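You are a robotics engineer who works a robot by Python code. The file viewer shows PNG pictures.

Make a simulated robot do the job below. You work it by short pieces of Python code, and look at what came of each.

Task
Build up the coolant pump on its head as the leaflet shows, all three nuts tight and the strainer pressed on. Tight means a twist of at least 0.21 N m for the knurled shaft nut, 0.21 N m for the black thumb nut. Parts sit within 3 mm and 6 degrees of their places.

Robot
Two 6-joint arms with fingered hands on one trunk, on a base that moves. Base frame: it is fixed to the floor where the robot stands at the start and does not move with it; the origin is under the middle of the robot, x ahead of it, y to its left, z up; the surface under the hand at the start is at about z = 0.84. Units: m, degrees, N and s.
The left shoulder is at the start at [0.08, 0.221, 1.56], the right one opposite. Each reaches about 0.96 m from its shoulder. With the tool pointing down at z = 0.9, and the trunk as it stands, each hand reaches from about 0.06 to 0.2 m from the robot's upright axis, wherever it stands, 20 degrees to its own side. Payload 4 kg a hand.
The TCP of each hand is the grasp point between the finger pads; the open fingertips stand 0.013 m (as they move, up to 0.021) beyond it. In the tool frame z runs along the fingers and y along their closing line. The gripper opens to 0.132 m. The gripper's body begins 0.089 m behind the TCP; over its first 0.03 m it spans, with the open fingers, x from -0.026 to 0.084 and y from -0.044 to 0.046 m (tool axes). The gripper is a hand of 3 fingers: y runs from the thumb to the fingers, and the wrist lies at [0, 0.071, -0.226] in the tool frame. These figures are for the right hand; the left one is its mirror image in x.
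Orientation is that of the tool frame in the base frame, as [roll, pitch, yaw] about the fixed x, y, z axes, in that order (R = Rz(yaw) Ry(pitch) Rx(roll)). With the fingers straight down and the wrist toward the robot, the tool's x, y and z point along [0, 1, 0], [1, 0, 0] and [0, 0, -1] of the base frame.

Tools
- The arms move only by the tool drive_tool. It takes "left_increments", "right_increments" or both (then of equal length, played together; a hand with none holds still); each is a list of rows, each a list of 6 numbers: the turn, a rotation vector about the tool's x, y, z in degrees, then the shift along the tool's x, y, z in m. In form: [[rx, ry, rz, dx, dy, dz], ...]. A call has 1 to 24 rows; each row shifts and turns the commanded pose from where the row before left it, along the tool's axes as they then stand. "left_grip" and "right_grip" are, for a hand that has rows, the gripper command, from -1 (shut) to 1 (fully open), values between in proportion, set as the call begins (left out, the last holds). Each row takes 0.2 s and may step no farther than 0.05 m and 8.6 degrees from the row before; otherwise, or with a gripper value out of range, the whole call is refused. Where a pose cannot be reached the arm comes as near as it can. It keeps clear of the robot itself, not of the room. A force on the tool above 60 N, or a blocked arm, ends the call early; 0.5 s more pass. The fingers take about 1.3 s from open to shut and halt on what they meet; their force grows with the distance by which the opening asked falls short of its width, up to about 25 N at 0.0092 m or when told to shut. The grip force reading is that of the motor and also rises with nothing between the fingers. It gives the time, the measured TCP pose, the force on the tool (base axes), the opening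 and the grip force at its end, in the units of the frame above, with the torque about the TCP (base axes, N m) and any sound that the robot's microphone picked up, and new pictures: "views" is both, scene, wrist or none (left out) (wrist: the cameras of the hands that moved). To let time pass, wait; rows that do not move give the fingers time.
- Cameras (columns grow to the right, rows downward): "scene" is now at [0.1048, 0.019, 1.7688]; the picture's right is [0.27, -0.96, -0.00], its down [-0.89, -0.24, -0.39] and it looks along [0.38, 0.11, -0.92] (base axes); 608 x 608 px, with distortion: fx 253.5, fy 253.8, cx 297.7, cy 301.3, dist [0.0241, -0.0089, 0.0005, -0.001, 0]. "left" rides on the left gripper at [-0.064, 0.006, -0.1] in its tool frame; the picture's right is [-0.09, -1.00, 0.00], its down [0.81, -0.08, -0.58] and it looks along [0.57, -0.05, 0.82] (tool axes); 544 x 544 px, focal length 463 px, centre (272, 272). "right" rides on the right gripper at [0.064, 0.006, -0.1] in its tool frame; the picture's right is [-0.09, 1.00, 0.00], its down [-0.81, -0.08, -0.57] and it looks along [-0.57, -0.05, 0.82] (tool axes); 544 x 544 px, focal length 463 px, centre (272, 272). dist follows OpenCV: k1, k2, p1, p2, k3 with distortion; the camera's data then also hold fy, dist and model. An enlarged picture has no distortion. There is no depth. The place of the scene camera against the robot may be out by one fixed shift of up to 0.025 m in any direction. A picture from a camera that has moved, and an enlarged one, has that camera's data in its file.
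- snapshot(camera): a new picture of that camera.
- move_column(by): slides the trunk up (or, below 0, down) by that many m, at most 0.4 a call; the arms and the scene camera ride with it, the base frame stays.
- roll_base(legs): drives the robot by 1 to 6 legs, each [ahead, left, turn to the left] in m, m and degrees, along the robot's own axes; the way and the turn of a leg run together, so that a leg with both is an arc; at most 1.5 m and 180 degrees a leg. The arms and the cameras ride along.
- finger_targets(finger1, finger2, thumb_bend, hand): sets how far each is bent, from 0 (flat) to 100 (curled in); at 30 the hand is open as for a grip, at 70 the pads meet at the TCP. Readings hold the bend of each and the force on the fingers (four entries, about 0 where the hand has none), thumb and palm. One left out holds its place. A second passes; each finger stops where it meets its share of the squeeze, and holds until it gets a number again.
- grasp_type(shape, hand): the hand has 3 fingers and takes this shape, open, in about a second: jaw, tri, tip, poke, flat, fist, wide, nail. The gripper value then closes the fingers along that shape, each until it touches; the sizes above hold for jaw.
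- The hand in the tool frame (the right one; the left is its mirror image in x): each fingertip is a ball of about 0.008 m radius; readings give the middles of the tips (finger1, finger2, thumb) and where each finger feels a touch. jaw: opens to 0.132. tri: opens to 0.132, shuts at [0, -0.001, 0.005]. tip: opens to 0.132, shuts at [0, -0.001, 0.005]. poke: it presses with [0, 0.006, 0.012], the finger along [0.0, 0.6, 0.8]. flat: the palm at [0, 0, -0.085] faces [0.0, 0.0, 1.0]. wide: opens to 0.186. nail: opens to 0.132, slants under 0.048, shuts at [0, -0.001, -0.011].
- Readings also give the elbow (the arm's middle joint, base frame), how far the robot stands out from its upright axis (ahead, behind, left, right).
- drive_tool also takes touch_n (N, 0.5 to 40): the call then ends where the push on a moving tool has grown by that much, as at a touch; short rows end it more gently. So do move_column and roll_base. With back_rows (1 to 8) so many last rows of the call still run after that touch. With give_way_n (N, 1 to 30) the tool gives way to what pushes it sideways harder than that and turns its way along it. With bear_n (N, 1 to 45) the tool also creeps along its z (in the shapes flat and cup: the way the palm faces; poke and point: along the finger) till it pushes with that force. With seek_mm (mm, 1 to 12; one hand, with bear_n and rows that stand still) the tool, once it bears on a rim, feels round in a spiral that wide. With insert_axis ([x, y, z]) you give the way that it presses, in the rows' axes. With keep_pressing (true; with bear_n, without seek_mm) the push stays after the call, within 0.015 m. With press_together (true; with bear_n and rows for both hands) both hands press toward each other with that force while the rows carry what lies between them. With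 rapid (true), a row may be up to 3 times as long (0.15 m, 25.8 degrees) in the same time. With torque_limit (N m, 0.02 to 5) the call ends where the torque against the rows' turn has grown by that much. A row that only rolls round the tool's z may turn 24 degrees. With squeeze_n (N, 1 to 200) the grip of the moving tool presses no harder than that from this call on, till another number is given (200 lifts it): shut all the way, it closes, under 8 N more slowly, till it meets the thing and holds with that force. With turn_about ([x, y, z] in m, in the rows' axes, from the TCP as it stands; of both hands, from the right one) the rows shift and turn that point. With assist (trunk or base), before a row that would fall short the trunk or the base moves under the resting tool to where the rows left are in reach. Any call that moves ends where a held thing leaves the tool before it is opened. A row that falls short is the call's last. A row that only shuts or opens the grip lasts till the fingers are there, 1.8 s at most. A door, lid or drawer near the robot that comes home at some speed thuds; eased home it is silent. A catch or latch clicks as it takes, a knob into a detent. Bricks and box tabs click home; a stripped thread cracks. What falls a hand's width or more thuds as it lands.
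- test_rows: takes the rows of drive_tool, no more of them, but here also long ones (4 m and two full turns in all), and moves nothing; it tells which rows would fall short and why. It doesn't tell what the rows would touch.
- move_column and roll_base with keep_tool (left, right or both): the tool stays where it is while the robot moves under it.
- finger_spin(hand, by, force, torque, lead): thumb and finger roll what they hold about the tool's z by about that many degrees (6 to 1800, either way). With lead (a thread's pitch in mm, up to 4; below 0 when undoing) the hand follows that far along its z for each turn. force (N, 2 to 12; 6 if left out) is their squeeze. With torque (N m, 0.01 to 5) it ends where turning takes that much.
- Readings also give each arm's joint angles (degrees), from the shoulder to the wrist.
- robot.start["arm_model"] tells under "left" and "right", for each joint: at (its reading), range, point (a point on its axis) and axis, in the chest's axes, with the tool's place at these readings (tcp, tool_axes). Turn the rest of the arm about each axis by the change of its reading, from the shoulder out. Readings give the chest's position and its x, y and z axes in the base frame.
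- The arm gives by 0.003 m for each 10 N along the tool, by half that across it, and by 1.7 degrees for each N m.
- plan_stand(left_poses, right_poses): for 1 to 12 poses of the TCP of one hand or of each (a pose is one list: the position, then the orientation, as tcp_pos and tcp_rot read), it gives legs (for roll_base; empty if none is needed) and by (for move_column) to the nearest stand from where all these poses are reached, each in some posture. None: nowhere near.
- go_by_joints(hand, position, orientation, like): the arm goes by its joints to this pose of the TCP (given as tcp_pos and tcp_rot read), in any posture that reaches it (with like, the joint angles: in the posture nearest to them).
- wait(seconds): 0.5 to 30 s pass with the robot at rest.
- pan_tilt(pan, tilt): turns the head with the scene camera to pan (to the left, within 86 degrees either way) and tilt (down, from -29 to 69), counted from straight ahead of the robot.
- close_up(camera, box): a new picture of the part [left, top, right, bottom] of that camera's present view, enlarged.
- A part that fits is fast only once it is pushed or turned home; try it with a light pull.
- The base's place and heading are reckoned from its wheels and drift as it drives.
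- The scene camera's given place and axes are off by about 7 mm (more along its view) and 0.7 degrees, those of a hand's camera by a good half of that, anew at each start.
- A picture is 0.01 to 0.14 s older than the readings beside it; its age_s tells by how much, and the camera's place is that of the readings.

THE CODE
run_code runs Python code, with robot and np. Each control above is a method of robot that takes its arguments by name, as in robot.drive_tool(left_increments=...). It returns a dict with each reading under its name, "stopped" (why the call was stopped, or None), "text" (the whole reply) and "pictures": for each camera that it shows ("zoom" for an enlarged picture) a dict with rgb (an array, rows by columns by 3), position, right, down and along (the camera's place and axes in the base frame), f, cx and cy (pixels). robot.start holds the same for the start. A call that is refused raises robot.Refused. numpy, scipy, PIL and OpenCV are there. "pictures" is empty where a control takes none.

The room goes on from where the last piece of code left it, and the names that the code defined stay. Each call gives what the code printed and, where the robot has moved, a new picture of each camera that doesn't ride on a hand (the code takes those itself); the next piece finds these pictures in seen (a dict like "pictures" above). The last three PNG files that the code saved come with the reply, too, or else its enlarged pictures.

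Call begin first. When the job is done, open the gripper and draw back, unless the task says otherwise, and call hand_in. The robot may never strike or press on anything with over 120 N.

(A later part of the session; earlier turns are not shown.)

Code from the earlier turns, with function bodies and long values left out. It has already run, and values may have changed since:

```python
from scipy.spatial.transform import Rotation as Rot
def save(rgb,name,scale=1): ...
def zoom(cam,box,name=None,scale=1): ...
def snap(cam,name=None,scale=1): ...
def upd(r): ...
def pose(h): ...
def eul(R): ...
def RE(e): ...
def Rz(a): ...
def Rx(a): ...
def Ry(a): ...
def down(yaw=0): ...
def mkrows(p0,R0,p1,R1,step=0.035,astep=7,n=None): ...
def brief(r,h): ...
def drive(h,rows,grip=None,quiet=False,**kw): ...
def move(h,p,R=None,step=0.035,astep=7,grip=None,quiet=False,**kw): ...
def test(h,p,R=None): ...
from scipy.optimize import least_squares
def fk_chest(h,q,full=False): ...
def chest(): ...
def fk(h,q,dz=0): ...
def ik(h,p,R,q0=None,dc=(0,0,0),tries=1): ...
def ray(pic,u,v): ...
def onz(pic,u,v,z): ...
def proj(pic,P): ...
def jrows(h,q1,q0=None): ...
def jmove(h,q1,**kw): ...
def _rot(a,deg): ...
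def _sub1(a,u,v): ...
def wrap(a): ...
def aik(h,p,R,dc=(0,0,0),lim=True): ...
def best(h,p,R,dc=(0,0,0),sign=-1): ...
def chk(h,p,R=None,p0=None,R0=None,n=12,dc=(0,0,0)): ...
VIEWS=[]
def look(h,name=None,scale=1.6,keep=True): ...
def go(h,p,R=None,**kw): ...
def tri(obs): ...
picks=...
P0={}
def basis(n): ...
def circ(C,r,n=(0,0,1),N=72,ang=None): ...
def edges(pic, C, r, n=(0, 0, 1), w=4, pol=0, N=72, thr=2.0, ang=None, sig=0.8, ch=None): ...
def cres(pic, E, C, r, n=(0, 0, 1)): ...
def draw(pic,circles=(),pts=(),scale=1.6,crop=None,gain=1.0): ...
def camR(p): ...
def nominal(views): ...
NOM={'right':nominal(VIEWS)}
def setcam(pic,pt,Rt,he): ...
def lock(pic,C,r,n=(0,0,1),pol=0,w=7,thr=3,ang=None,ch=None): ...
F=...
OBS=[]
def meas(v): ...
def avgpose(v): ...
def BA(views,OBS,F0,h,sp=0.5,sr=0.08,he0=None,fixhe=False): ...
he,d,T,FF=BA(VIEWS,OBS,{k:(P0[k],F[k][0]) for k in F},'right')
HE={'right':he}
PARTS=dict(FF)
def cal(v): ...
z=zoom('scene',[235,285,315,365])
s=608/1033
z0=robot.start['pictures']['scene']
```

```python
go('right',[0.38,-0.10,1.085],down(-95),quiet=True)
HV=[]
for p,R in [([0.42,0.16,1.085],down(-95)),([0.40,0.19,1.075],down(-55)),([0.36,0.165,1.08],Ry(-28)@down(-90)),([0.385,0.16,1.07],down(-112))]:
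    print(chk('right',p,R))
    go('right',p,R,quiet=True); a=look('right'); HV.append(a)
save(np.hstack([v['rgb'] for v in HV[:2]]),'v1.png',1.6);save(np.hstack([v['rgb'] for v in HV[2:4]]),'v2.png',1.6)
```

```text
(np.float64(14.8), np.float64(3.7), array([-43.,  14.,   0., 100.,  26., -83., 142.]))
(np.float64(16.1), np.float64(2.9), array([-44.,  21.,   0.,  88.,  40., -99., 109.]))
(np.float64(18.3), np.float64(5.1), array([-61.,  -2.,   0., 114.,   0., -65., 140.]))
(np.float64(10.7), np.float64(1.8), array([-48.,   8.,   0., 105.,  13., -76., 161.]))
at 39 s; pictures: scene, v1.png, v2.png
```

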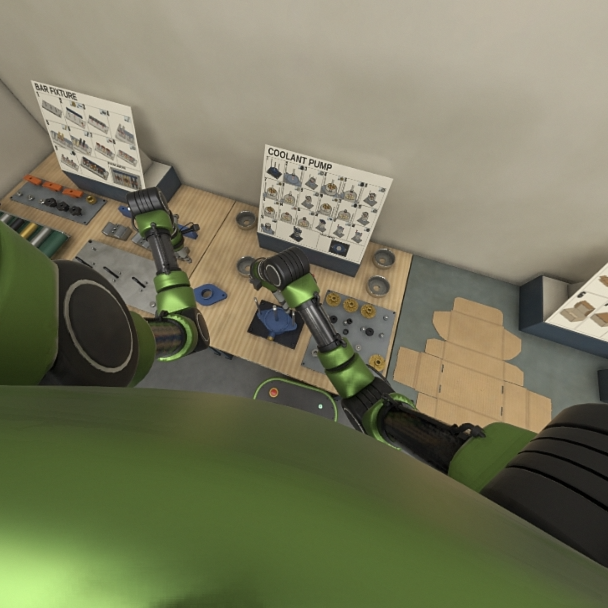

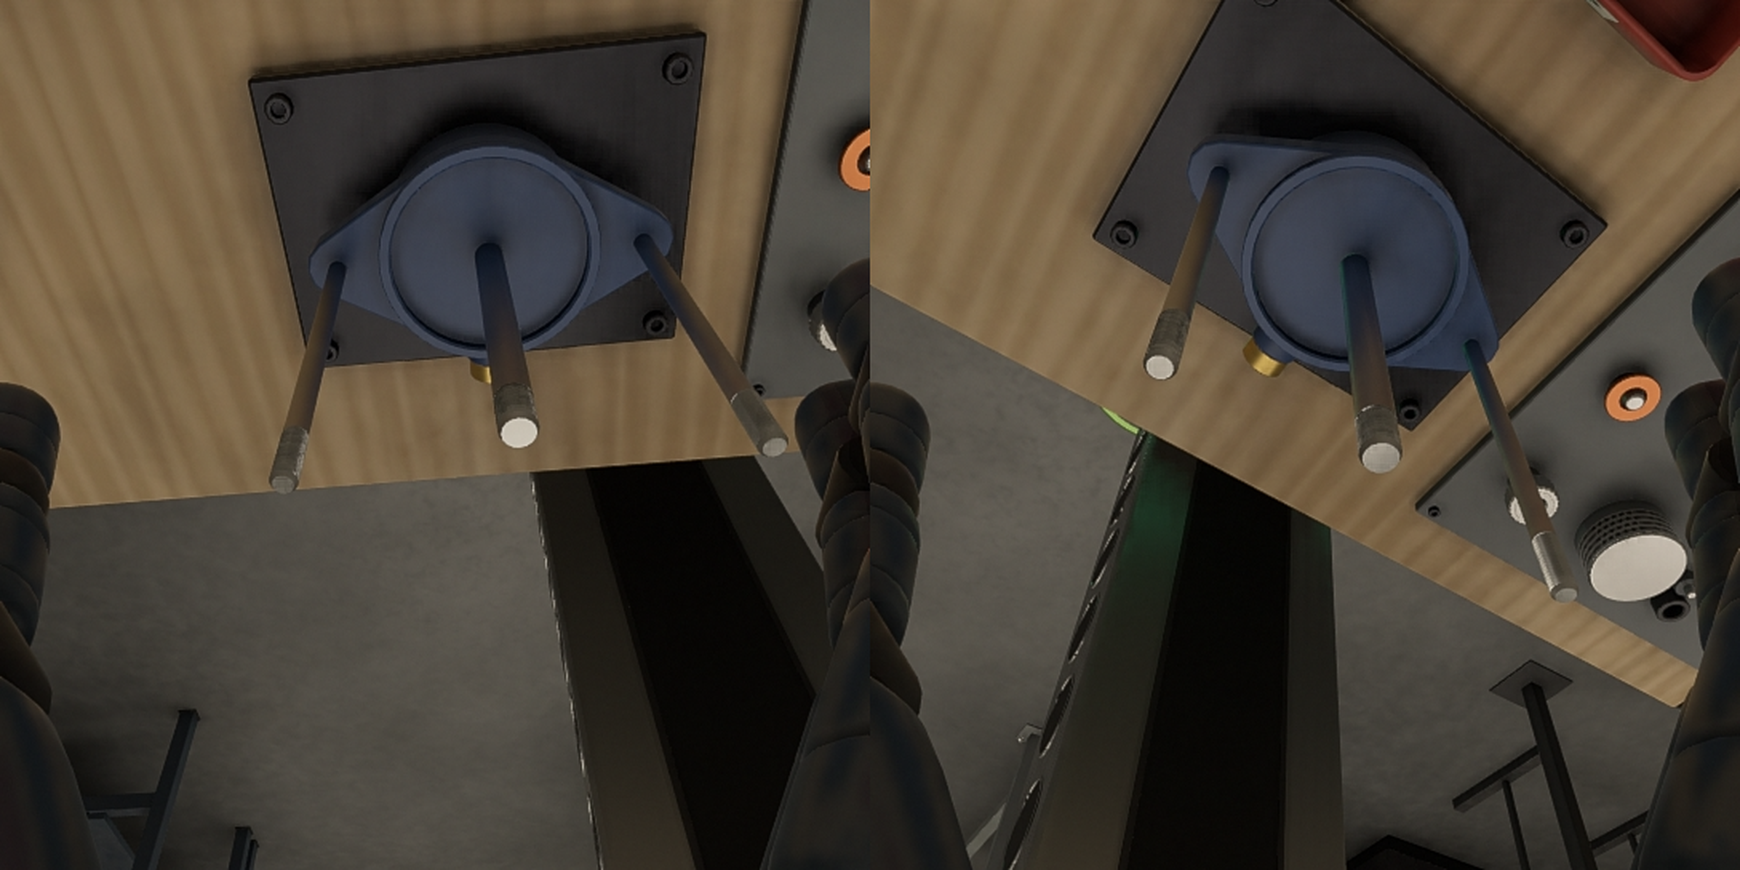

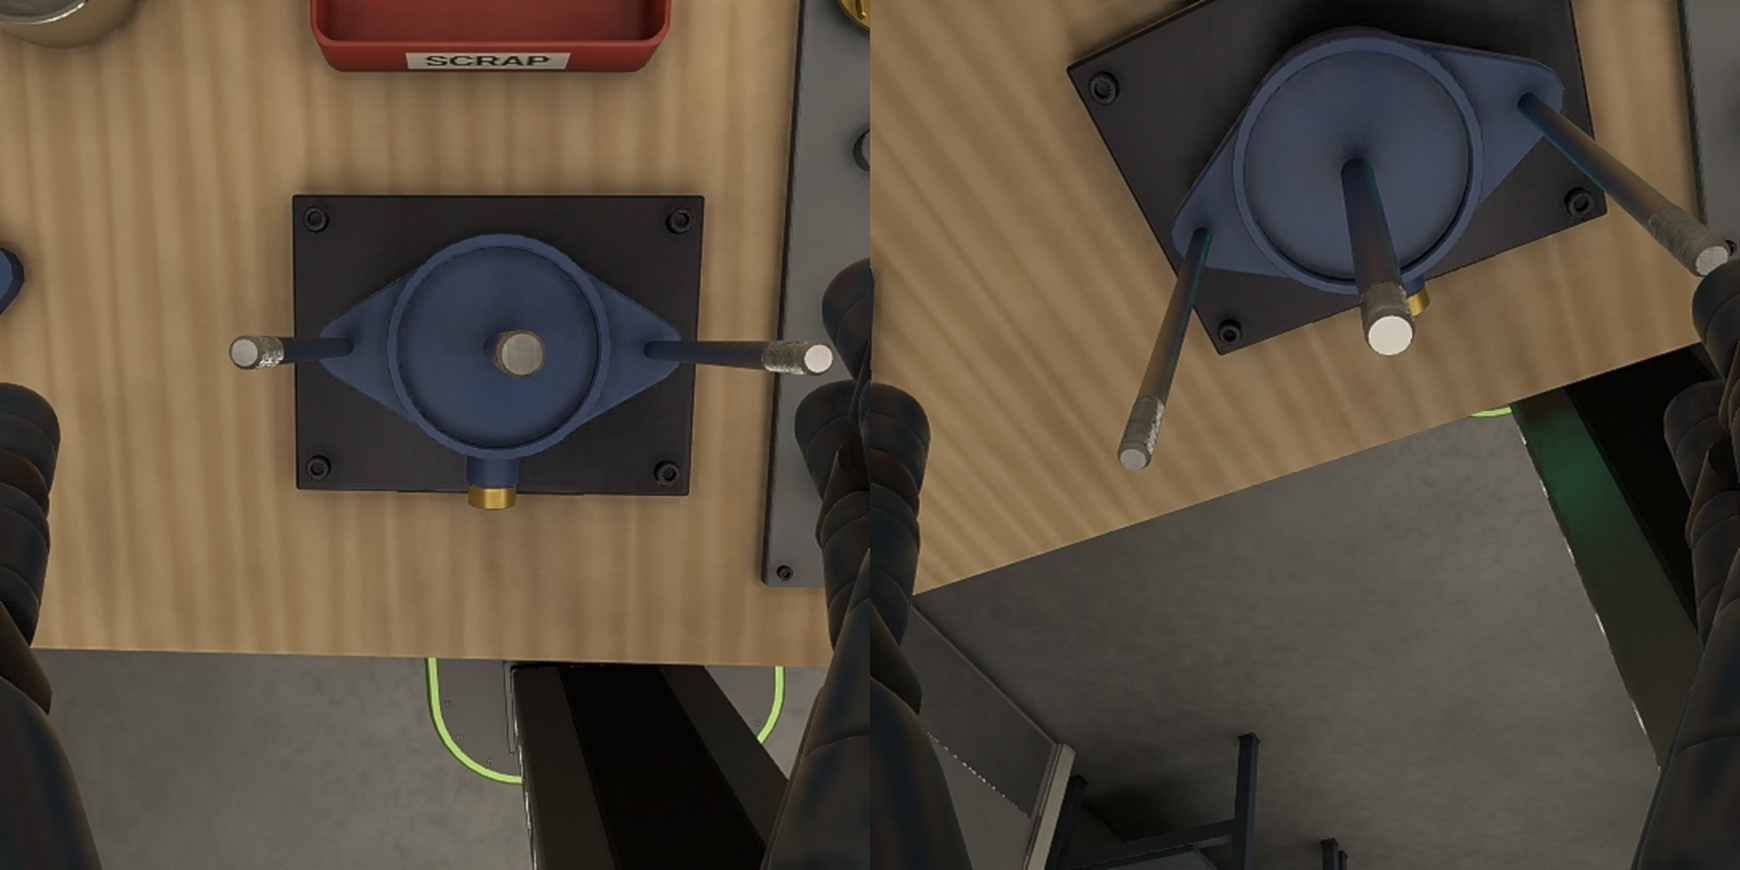

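```python
HC=[cal(v) for v in HV]
pk={'shaft':[(518,432),(1381,457),(521,353),(1389,335)],'rodL':[(283,483),(1159,366),(245,352),(1133,459)],'rodR':[(773,447),(1564,594),(818,358),(1711,258)],'rim':[(490,253),(1355,264),(499,346),(1358,164)]}
for k,L in pk.items():
    P0[k],e=tri([(HC[i],(u-870*(i%2))/1.6,v/1.6) for i,(u,v) in enumerate(L)]); print(k,P0[k],e)
F2={'shaft':(.0049,-1,3),'rodL':(.003,-1,2.5),'rodR':(.003,-1,2.5),'rim':(.0465,0,4)}
ims=[]
OBS2=[]
for i,v in enumerate(HC):
    cs=[]
    for k,(r,pol,w) in F2.items():
        C,rr,E=lock(v,P0[k],r,pol=pol,w=w,thr=2)
        if C is None: print('bad',i,k); continue
        print(i,k,((C-P0[k])*1e3).round(1),round(rr*1e3,2),len(E)); OBS2.append((i+8,k,E)); cs.append(E)
    ims.append(draw(v,pts=np.vstack(cs),gain=1.5))
save(np.hstack(ims[:2]),'v1.png');save(np.hstack(ims[2:]),'v2.png')
```

```text
shaft [0.3675 0.1444 1.0207] [0.7, 1.2, 1.4, 0.8]
rodL [0.3727 0.208  1.0352] [0.8, 1.0, 0.9, 0.1]
rodR [0.3615 0.0806 1.0353] [1.1, 0.6, 1.1, 2.5]
rim [0.368  0.1432 0.8881] [1.1, 0.7, 1.4, 2.8]
0 shaft [-0.2 -0.1  0. ] 5.0 72
0 rodL [-0.2  0.2  0. ] 2.91 65
0 rodR [-0.4 -0.1  0. ] 2.93 72
0 rim [0.2 0.3 0. ] 46.74 32
1 shaft [-0.4 -0.8  0. ] 4.97 72
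1 rodL [-0.4 -0.7  0. ] 2.99 72
1 rodR [-0.4 -1.4  0. ] 2.9 54
1 rim [-1.1 -2.   0. ] 45.69 26
2 shaft [-0.6  0.2  0. ] 4.95 72
2 rodL [-0.3  0.3  0. ] 2.96 72
2 rodR [-0.2  0.2  0. ] 3.0 72
2 rim [1.  0.5 0. ] 45.04 41
3 shaft [-0.3 -0.5  0. ] 4.99 72
3 rodL [-0.2  0.   0. ] 2.94 72
3 rodR [-0.3 -0.7  0. ] 2.96 58
3 rim [-0.3  0.2  0. ] 46.22 26
at 39 s; pictures: v1.png, v2.png
```

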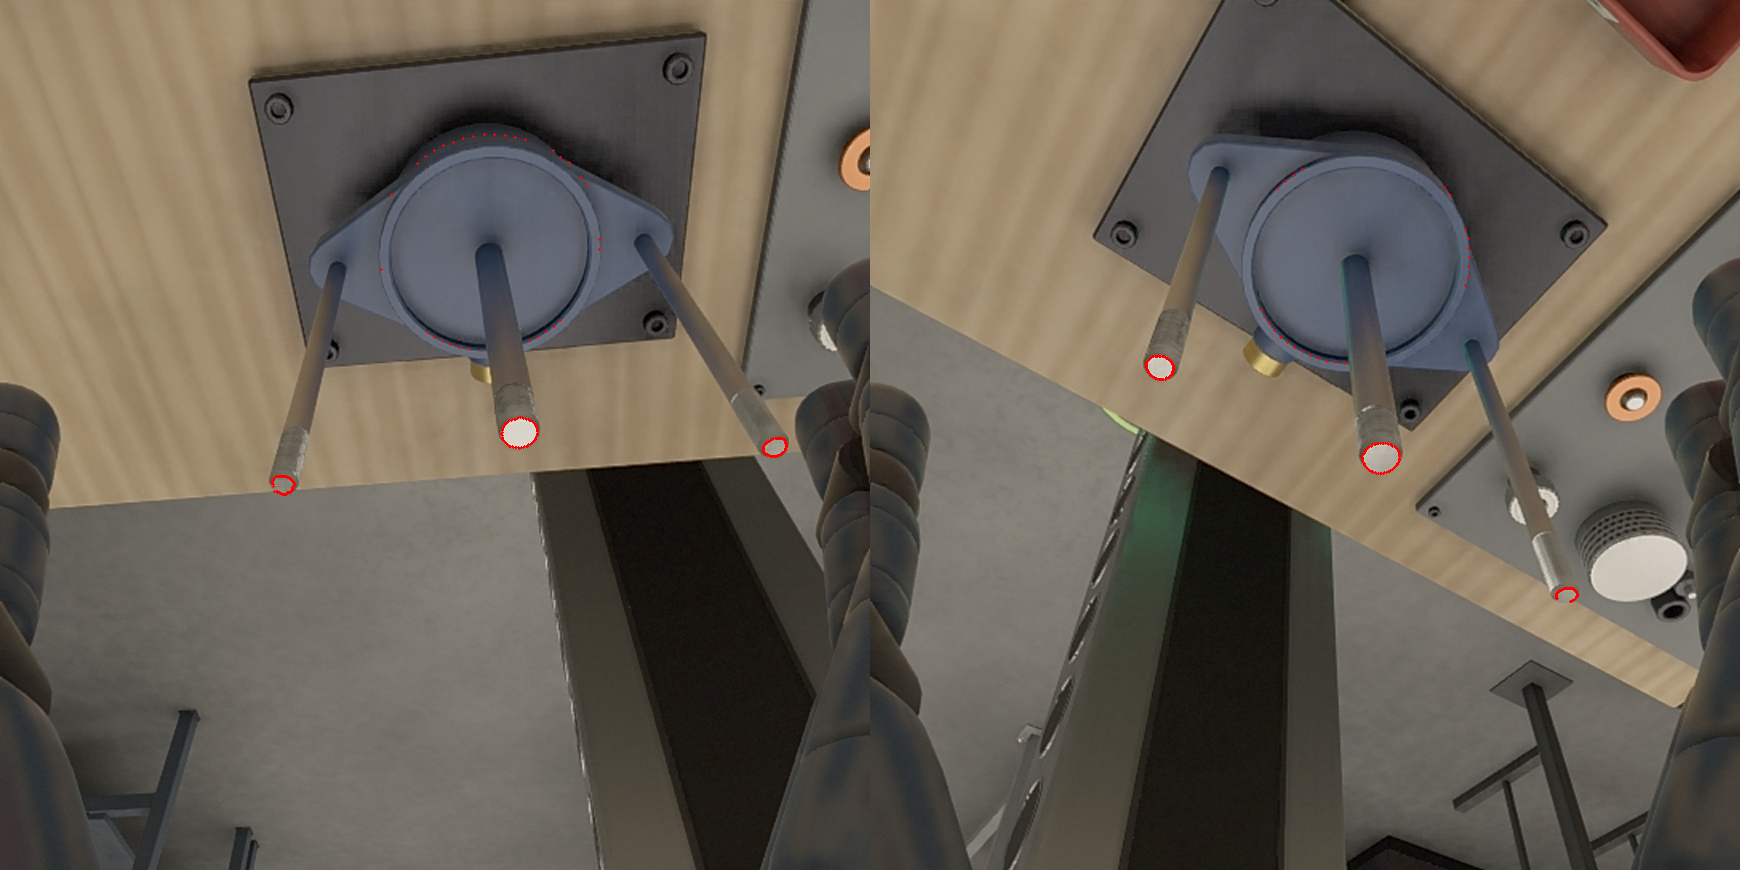

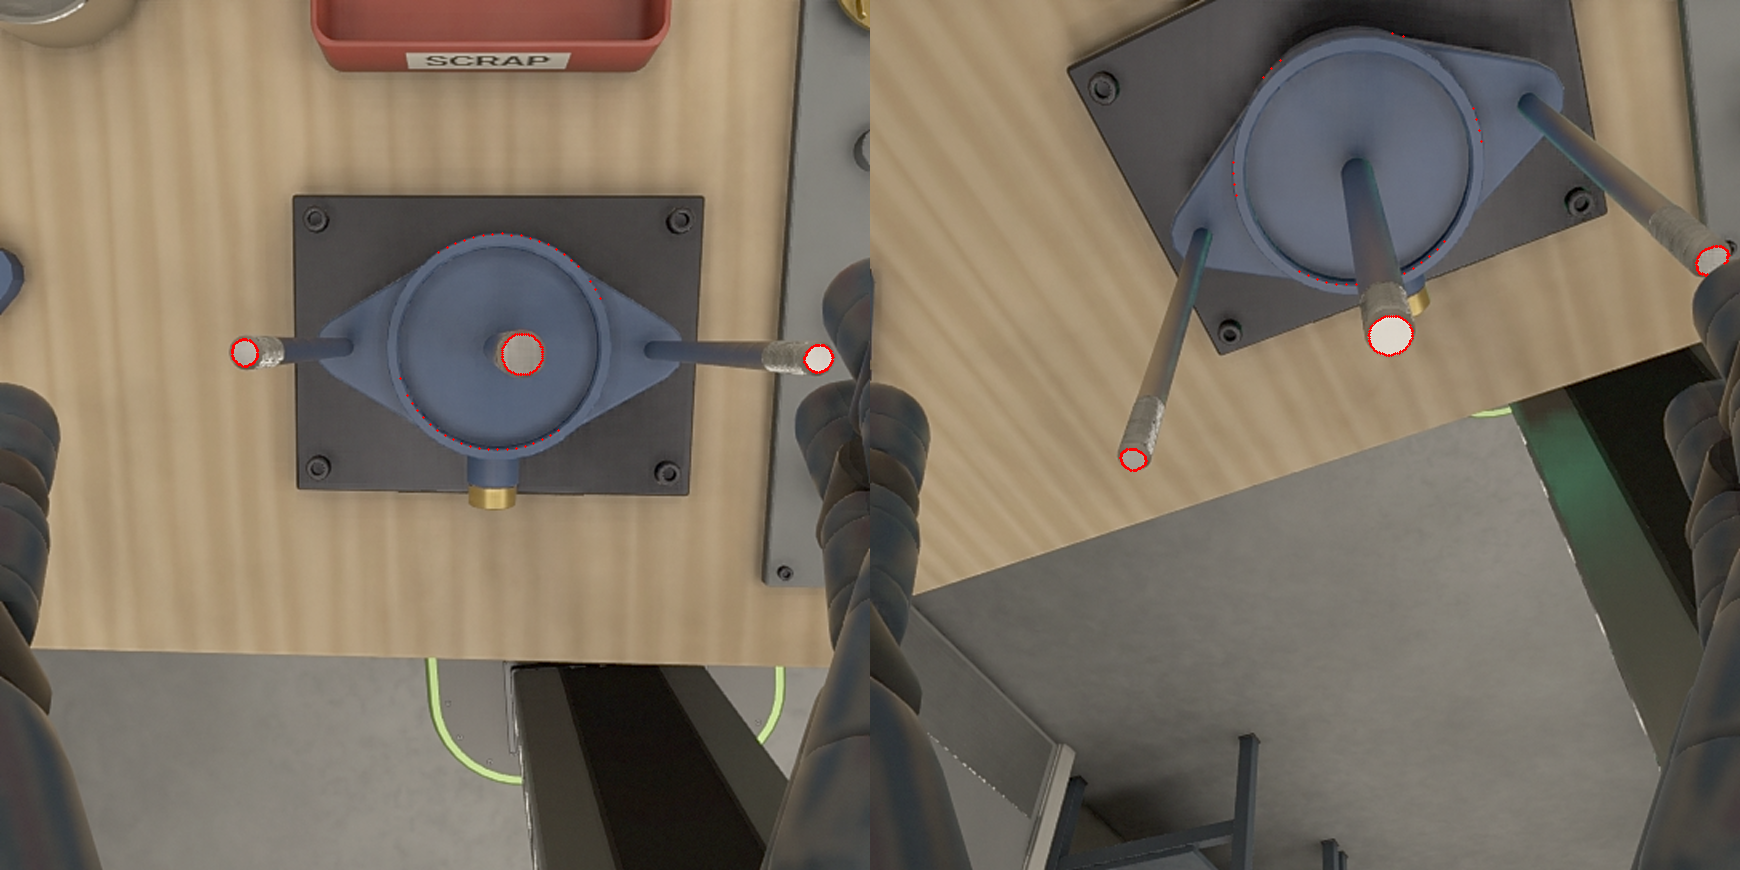

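```python
OBS2=[o for o in OBS2 if o[1]!='rim']
for i,v in enumerate(HC):
    C,rr,E=lock(v,P0['rim']+[-.0005,.0008,0],.0412,pol=1,w=2.5,thr=1.5); print(i,C,rr,len(E)); OBS2.append((i+8,'rim',E))
for k in('orange','strainer'):
    C,rr,E=lock(HC[1],*PARTS[k],pol=-1,w=3); print(k,C-PARTS[k][0],len(E)); OBS2.append((9,k,E))
F0=dict(PARTS); F0.update({k:(P0[k],F2[k][0]) for k in F2}); F0['rim']=(P0['rim'],.0412)
NOM['right']=nominal(VIEWS)
he,d,T,FF=BA(VIEWS,OBS+OBS2,F0,'right',sp=0.4,sr=0.04)
for k in FF: print(k,FF[k][0],round(FF[k][1]*1e3,2))
HE['right']=he; PARTS=dict(FF); print(he)
CV=[setcam(VIEWS[i],*T[i],he) for i in range(len(VIEWS))]
go('right',[0.42,-0.05,1.06],down(-90),quiet=True)
ims=[]
for sh in('tip','nail'):
    r=upd(robot.grasp_type(shape=sh,hand='right'))
    for g in(-0.6,-1):
        r=drive('right',[[0]*6]*2,grip=g); print(sh,g,r['right_fingertips'],r['right_bend'])
        a=look('right',keep=False); ims.append(a)
save(np.hstack([v['rgb'] for v in ims[:2]]),'v1.png',1.5);save(np.hstack([v['rgb'] for v in ims[2:4]]),'v2.png',1.5)
```

```text
0 [0.3637 0.1439 0.8881] 0.04310758585376555 68
1 [0.3644 0.1413 0.8881] 0.043081558928068524 64
2 [0.3665 0.1446 0.8881] 0.042787000370601715 71
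3 [0.3644 0.1443 0.8881] 0.043317386935388356 67
orange [-0.0012 -0.0005  0.    ] 72
strainer [-0.0016 -0.0008  0.    ] 72
he [ 4.18  1.13 -4.01 -0.18 -0.15 -0.51] sd [0.48 0.47 0.78 0.06 0.07 0.07] rms 0.26199382139151994
orange [ 0.3684 -0.0269  0.8584] 13.43
wA [ 0.3625 -0.0966  0.8585] 10.49
wB [ 0.3566 -0.1663  0.8585] 10.48
white [ 0.3186 -0.1581  0.859 ] 10.35
strainer [ 0.2899 -0.0988  0.8767] 26.59
snut [ 0.2934 -0.0205  0.8709] 12.86
D1 [ 0.5178 -0.0394  0.858 ] 29.04
D2 [ 0.5119 -0.1091  0.8579] 29.06
D3 [ 0.5061 -0.1789  0.8581] 29.0
shaft [0.3675 0.1438 1.0207] 4.99
rodL [0.3728 0.2076 1.0357] 2.95
rodR [0.3623 0.08   1.0358] 2.96
rim [0.3673 0.1438 0.8957] 41.99
(array([ 0.0688,  0.0081, -0.103 ]), array([[-0.0843, -0.8139, -0.5749],
       [ 0.9964, -0.0708, -0.0458],
       [-0.0034, -0.5767,  0.817 ]]))
right t 44.7 pos [0.4172, -0.0479, 1.0595] rot [-179.8, -0.2, -0.1] F [0.1, -0.3, -0.7] T [-0.04, -0.01, -0.01] w 0.0257 gf 0.0 stop None {}
tip -0.6 [[0.0124, 0.0214, 0.0054], [-0.0121, 0.0205, 0.005], [-0.0003, -0.0224, 0.0043]] [62.0, 62.0, 62.0]
right t 47.1 pos [0.4172, -0.0479, 1.0595] rot [-179.8, -0.2, -0.1] F [-0.1, -0.4, 0.8] T [-0.01, 0.0, 0.0] w 0.0001 gf 24.7 stop None {}
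tip -1 [[0.012, 0.0021, 0.0023], [-0.0118, 0.0025, 0.0029], [0.0005, 0.0003, 0.0016]] [73.0, 73.0, 74.0]
right t 50.9 pos [0.4172, -0.0479, 1.0595] rot [-179.8, -0.2, -0.1] F [0.5, 0.6, 0.1] T [0.01, 0.02, 0.01] w 0.0262 gf 0.0 stop None {}
nail -0.6 [[0.0121, 0.0205, -0.0105], [-0.0117, 0.0204, -0.0108], [0.0003, -0.0223, -0.0114]] [67.0, 67.0, 48.0]
right t 53.3 pos [0.4172, -0.0479, 1.0595] rot [-179.8, -0.2, -0.1] F [0.3, -0.8, -0.4] T [0.0, -0.02, 0.02] w 0.0003 gf 25.4 stop None {}
nail -1 [[0.012, 0.0032, -0.0123], [-0.0125, 0.003, -0.0112], [-0.0006, -0.0023, -0.0161]] [77.0, 77.0, 63.0]
at 55 s; pictures: scene, v1.png, v2.png
```

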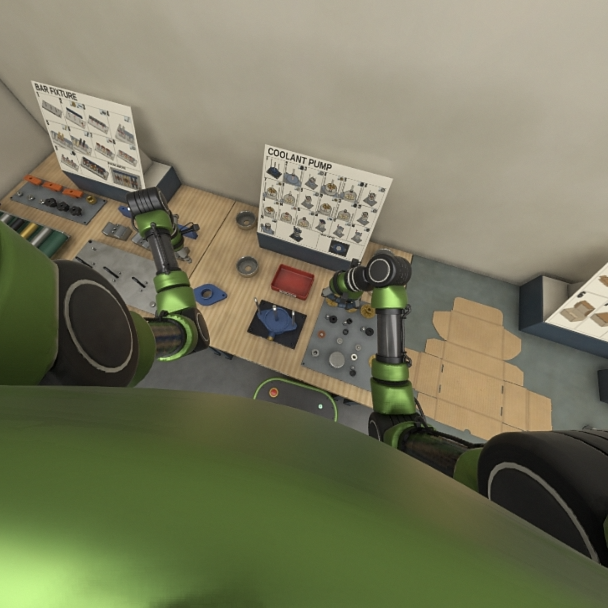

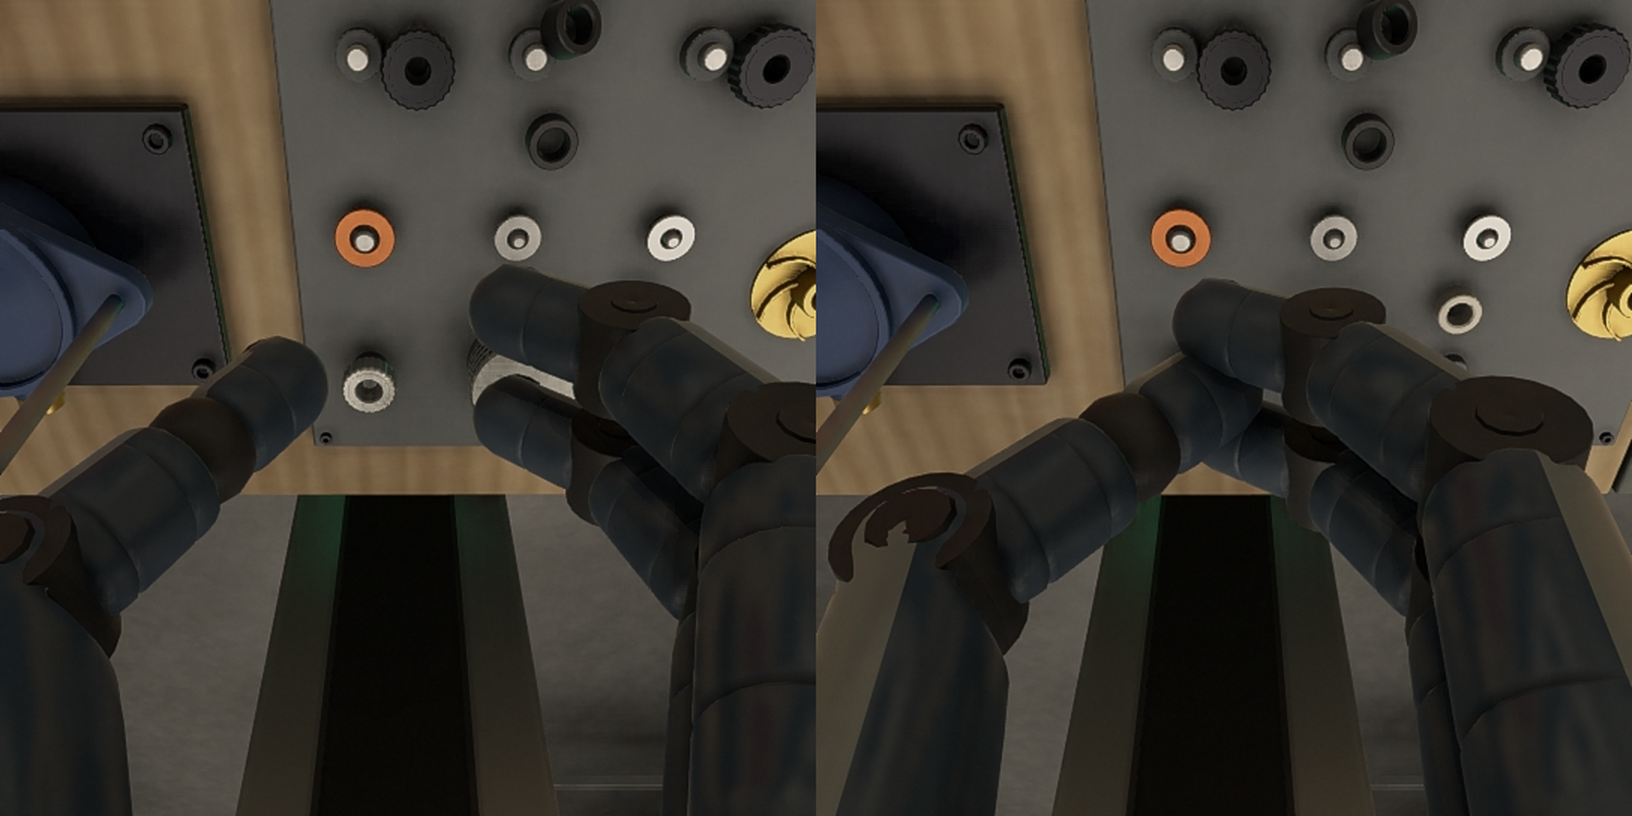

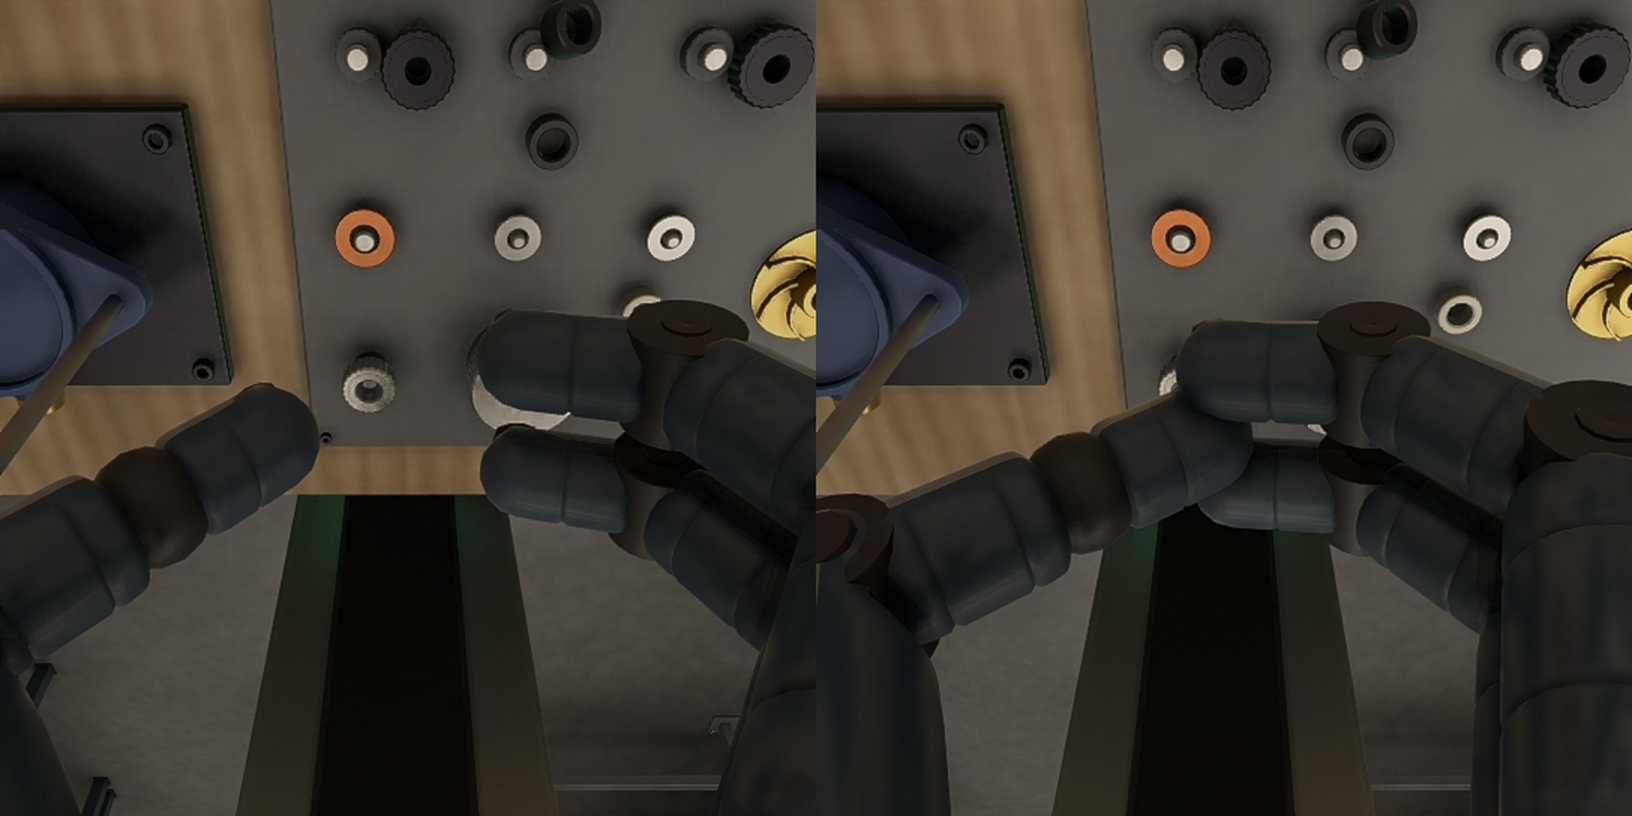

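```python
def toolcam(v): return setcam(v,np.zeros(3),np.eye(3),HE[v['hand']])
def onx(pic,u,v,x):
    o,d=ray(pic,u,v); return o+d*(x-o[0])/d[0]
tc=toolcam(ims[0])
print('f1 dip',onx(tc,633/1.5,302/1.5,.021),'f1 pip',onx(tc,805/1.5,413/1.5,.023),'thumb ball',onx(tc,203/1.5,447/1.5,0),'thumb mcp',onx(tc,10/1.5,535/1.5,.011))
print('nail f1 dip',onx(tc,686/1.5,324/1.5,.021),'thumb ball',onx(tc,152/1.5,505/1.5,0))
def sph(pic,c,r):
    d=np.array(c)-pic['position']; return (np.array(c),r,d/np.linalg.norm(d))
tips=[[0.012,0.021,0.005],[-0.012,0.021,0.005],[0,-0.022,0.004]]
tips2=[[0.012,0.0205,-0.0107],[-0.012,0.0205,-0.0107],[0,-0.022,-0.0114]]
a=draw(tc,[sph(tc,t,.008) for t in tips],scale=3,crop=(100,130,440,400),gain=1.8)
t2=toolcam(ims[2]); b=draw(t2,[sph(t2,t,.008) for t in tips2],scale=3,crop=(100,130,440,400),gain=1.8)
save(np.hstack([a,b]),'v1.png')
r=upd(robot.grasp_type(shape='tip',hand='right')); r=drive('right',[[0]*6]*2,grip=-0.6)
zoom('scene',[315,245,415,345],'z1.png',1.5)
```

```text
f1 dip [ 0.021   0.0368 -0.0127] f1 pip [ 0.023   0.0461 -0.044 ] thumb ball [ 0.     -0.0316 -0.0123] thumb mcp [ 0.011  -0.0457 -0.042 ]
nail f1 dip [ 0.021   0.0419 -0.0201] thumb ball [ 0.     -0.0361 -0.0258]
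right t 60.1 pos [0.4172, -0.0479, 1.0595] rot [-179.8, -0.2, -0.1] F [0.1, -0.7, 0.1] T [0.0, -0.02, 0.06] w 0.0247 gf 0.0 stop None {}
at 60 s; pictures: scene, z1.png
```

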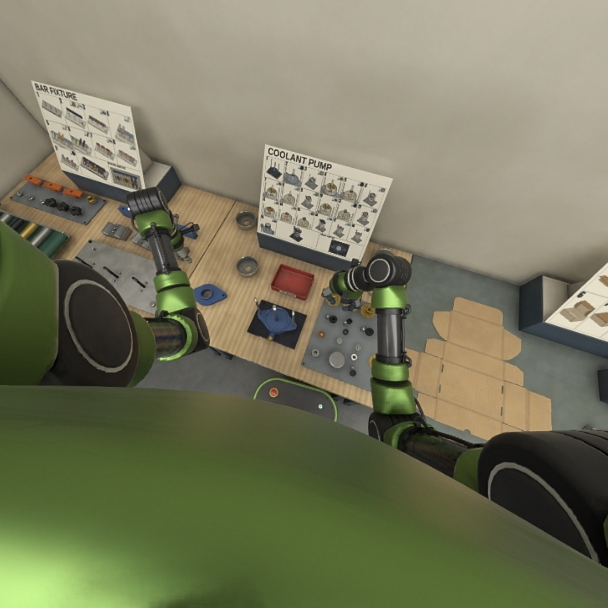

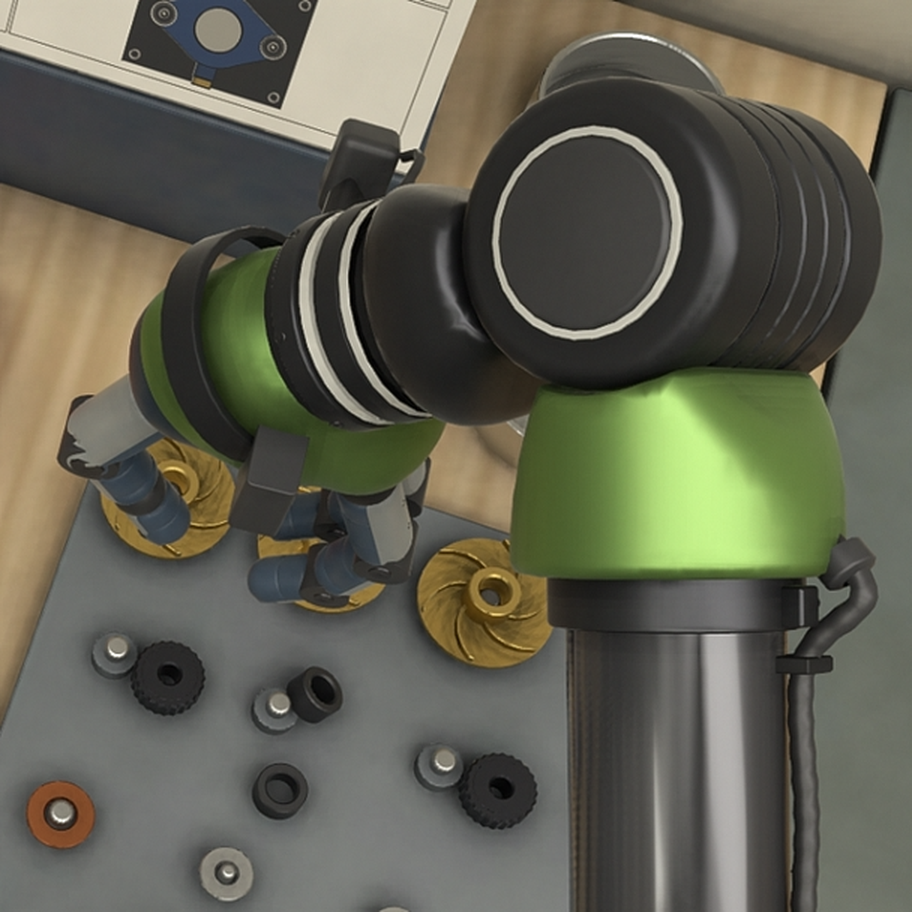

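View /workdir/runs/start0/v1.png

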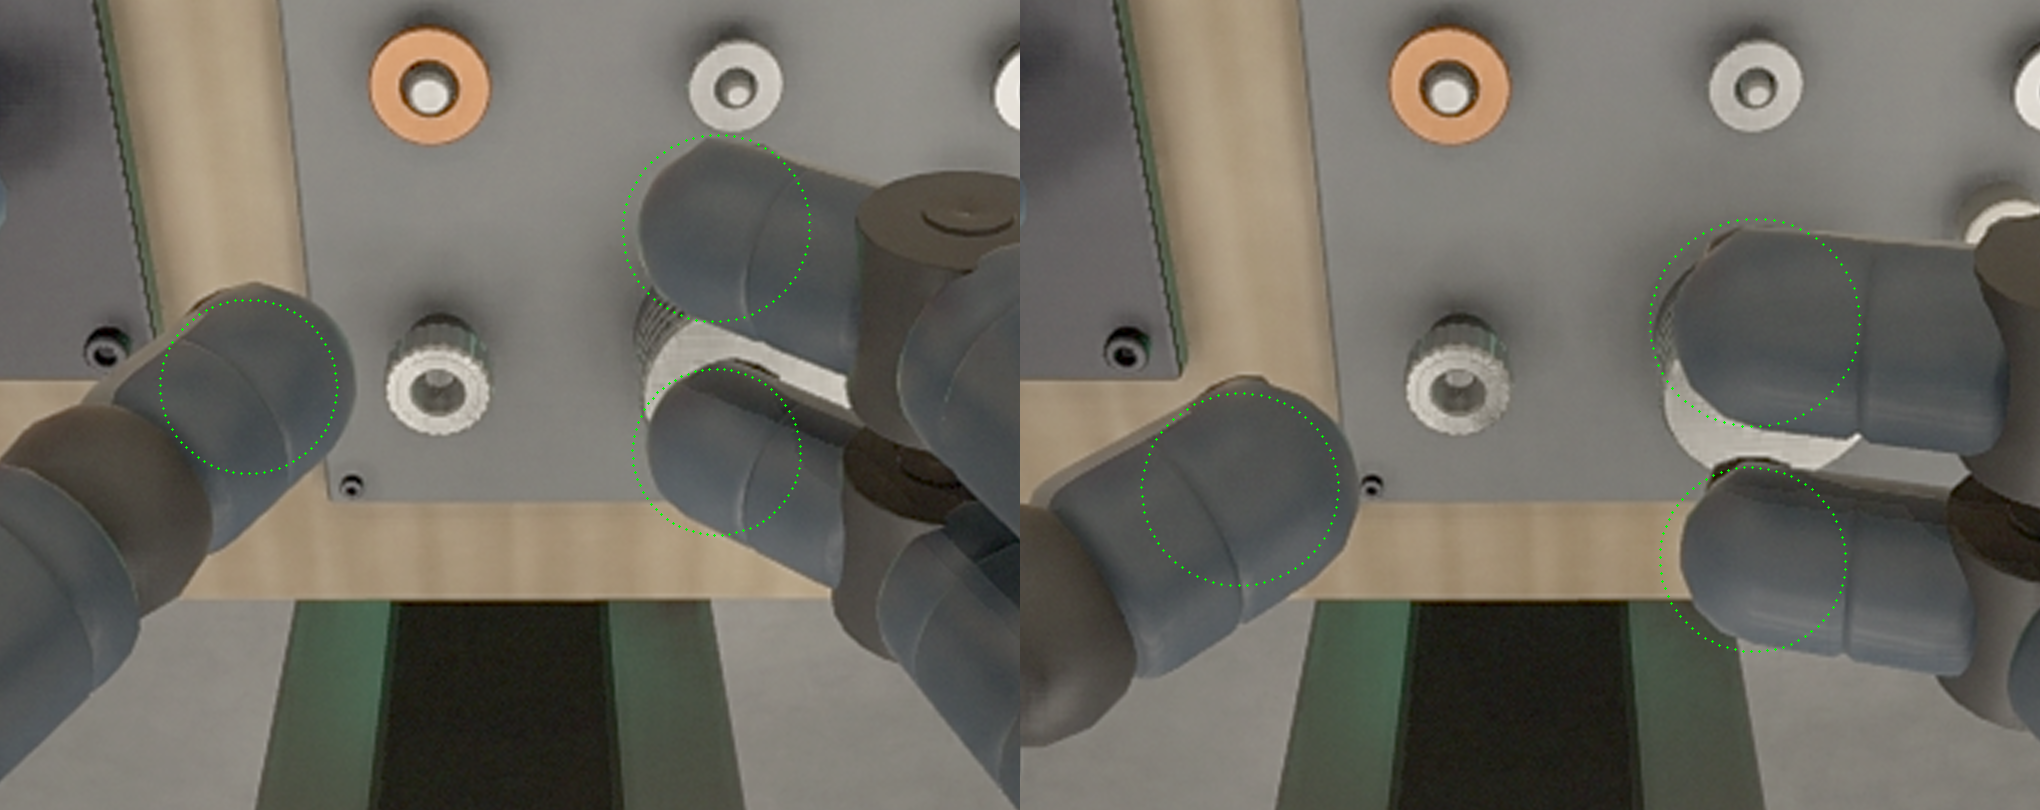

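```python
def rel(h,d,R=None,step=0.035,n=None,**kw):
    p0,R0=pose(h); rows=mkrows(p0,R0,p0+np.array(d,float),R0 if R is None else R,step=step,n=n)
    assert len(rows)<=24
    return drive(h,rows,**kw)
def gval(w): return w/0.066-1
def hold(h,n=2,**kw): return drive(h,[[0]*6]*n,**kw)
def view(h):
    v=look(h,keep=False); c=cal(v); c['P'],c['R']=avgpose(v); return c
def vzoom(c,P,half=0.03):
    # enlarged picture about world point P with the same calibrated pose as view c
    u=proj(c,P); s=half*c['f']/((np.array(P)-c['position'])@c['along'])
    s=max(s,46); u=np.clip(u,s,544-s)
    raw=snap(c['hand']); z=zoom(c['hand'],[u[0]-s,u[1]-s,u[0]+s,u[1]+s])
    Rrel=camR(raw).T@camR(z); q=dict(z); q['position']=c['position']; q['right'],q['down'],q['along']=(camR(c)@Rrel).T
    q['hand']=c['hand'];q['P'],q['R']=c['P'],c['R']; q['Rrel']=Rrel
    return q
for k in ('S1','S2','S3','nA','nB','P1','P2','P3','P4','I1','I2','I3'):
    obs=[(CV[i],(d[k][0]-o)/s,d[k][1]/s) for i,(s,o,d) in picks.items() if k in d]
    P0[k],e=tri(obs); print(k,P0[k],e)
go('right',P0['S1']+[0,0,0.035],down(-95),grip=gval(0.036))
c=view('right'); z=vzoom(c,P0['S1']); print(z['Rrel'],z['f'],z['cx'],z['cy'],z['rgb'].shape)
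save(np.hstack([draw(c,[(P0['S1'],.0103)],gain=1.6),draw(z,[(P0['S1'],.0103),(P0['S1'],.0065),(P0['S1']-[0,0,.013],.0103)],gain=1.8)]),'v1.png')
```

```text
S1 [ 0.4032 -0.111   0.8588] [0.3, 0.8, 0.5, 0.9]
S2 [ 0.448  -0.1187  0.8635] [0.9, 1.5, 0.9]
S3 [ 0.264  -0.1644  0.8581] [0.5, 0.9, 0.3]
nA [ 0.4372 -0.0564  0.8631] [0.2, 0.3, 0.3, 0.3]
nB [ 0.4255 -0.1969  0.8616] [0.3, 0.3, 0.1]
P1 [ 0.4432 -0.033   0.8612] [0.6, 0.3, 0.6, 0.5]
P2 [ 0.4372 -0.1026  0.8604] [0.3, 0.6, 0.6]
P3 [ 0.4315 -0.1726  0.8607] [0.7, 0.2, 0.5]
P4 [ 0.282  -0.1601  0.8613] [1.2, 0.7, 0.6, 0.4]
I1 [ 0.5176 -0.0384  0.869 ] [0.0, 0.0]
I2 [ 0.5123 -0.1092  0.8715] [0.6, 0.6]
I3 [ 0.5067 -0.1791  0.8702] [0.1, 0.1]
right t 61.9 pos [0.402, -0.1147, 0.8948] rot [179.9, 0.3, -4.8] F [0.1, 0.6, 0.7] T [0.01, 0.03, 0.01] w 0.0363 gf 0.0 stop None {}
[[ 1.0001 -0.0001  0.    ]
 [-0.0001  1.     -0.0001]
 [ 0.     -0.0001  1.    ]] 1377.5 330.0 493.5 (544, 544, 3)
at 62 s; pictures: scene, v1.png
```

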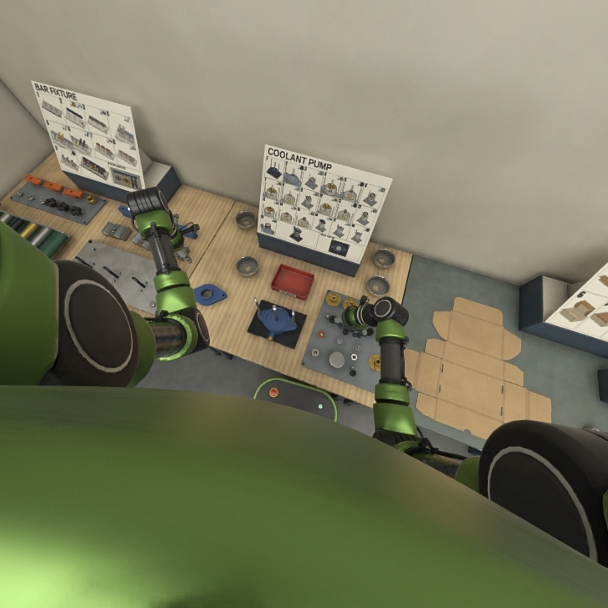

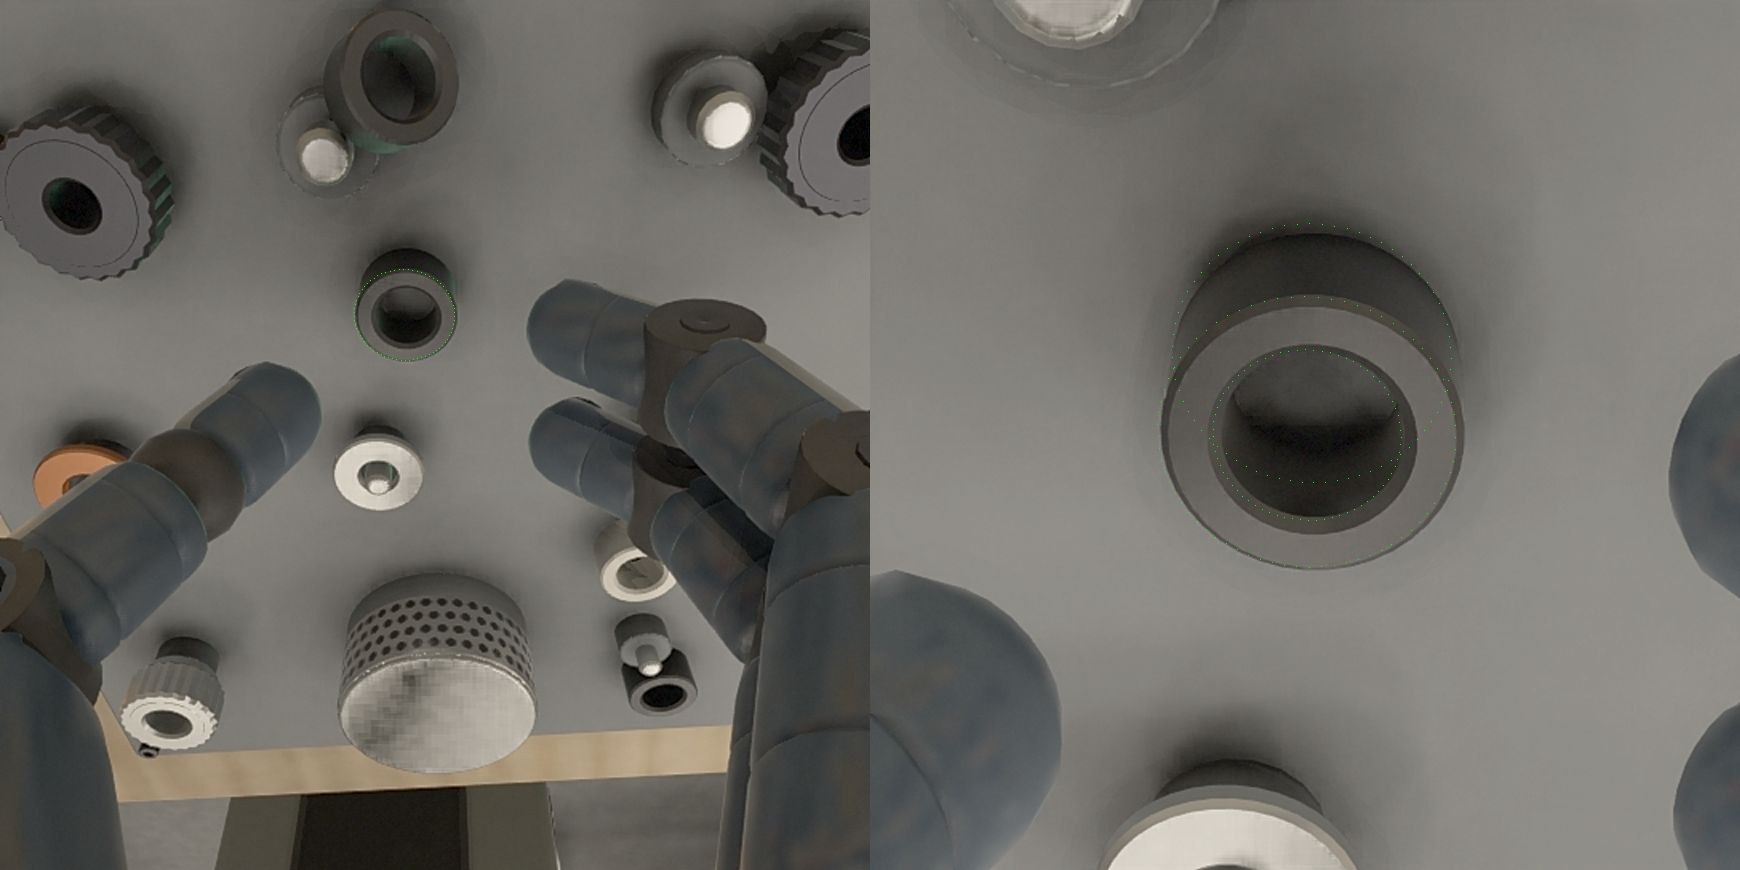

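```python
def vzoom(c,P,half=0.03):
    u=proj(c,P); s=half*c['f']/((np.array(P)-c['position'])@c['along'])
    s=min(max(s,46),270); u=np.clip(u,s,544-s)
    z=zoom(c['hand'],[u[0]-s,u[1]-s,u[0]+s,u[1]+s]); q=dict(z)
    for k in('position','right','down','along','hand','P','R'): q[k]=c[k]
    return q
def localize(c,keys,sp=0.4,sr=0.04,pol=-1,w=4):
    obs=[]
    for k in keys:
        C,r=PARTS[k]; u=proj(c,C)
        if u.min()<10 or u.max()>534: continue
        C2,r2,E=lock(c,C,r,pol=pol,w=w)
        if C2 is not None and len(E)>30 and abs(r2-r)<0.0005: obs.append((E,C,r))
    def T(x): return c['P']+x[:3]*1e-3,Rot.from_rotvec(np.radians(x[3:])).as_matrix()@c['R']
    def res(x):
        q=setcam(c,*T(x),HE[c['hand']]); return np.concatenate([cres(q,E[::2],C,r) for E,C,r in obs]+[x[:3]/sp,x[3:]/sr])
    s=least_squares(res,np.zeros(6)); q=setcam(c,*T(s.x),HE[c['hand']]); q['P'],q['R']=T(s.x); q['nobs']=len(obs); return q
K=['wA','strainer','snut']
q=localize(c,K); print(pose('right')[0],c['P'],q['P'],q['nobs'],eul(q['R']))
for d in ([0,0.002,0],[0.001,0,0],[0,0.0005,0],[-0.001,0,0],[0,0,0.003],[0,0,-0.003]):
    r=rel('right',d,quiet=True); p1=pose('right')[0]; c=view('right'); q2=localize(c,K)
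    print(d,((q2['P']-q['P'])*1e3).round(2),p1,pose('right')[0],q2['P'],q2['nobs'],eul(q2['R']).round(2)); q=q2
```

```text
[ 0.4018 -0.1149  0.8946] [ 0.4016 -0.1143  0.8945] [ 0.4015 -0.1141  0.8944] 3 [179.8409   0.3093  -4.7425]
[0, 0.002, 0] [ 0.66  1.9  -0.61] [ 0.4026 -0.1138  0.8936] [ 0.4027 -0.1134  0.8936] [ 0.4021 -0.1122  0.8938] 3 [179.86   0.35  -4.76]
[0.001, 0, 0] [0.82 0.65 0.48] [ 0.4022 -0.1125  0.8938] [ 0.4024 -0.1123  0.8938] [ 0.4029 -0.1115  0.8943] 3 [179.89   0.33  -4.78]
[0, 0.0005, 0] [ 0.97  0.67 -0.44] [ 0.4032 -0.1106  0.8939] [ 0.4035 -0.1105  0.8938] [ 0.4039 -0.1109  0.8939] 3 [179.84   0.35  -4.79]
[-0.001, 0, 0] [-0.73 -0.26  0.12] [ 0.4029 -0.1104  0.8944] [ 0.4027 -0.1108  0.894 ] [ 0.4032 -0.1111  0.894 ] 3 [179.86   0.4   -4.76]
[0, 0, 0.003] [0.29 0.44 2.91] [ 0.4043 -0.1111  0.8963] [ 0.4044 -0.1109  0.8967] [ 0.4035 -0.1107  0.8969] 3 [179.86   0.36  -4.8 ]
[0, 0, -0.003] [ 0.02  0.13 -3.28] [ 0.4035 -0.11    0.8939] [ 0.4034 -0.1097  0.8934] [ 0.4035 -0.1105  0.8936] 3 [179.87   0.4   -4.77]
at 69 s; pictures: scene
```

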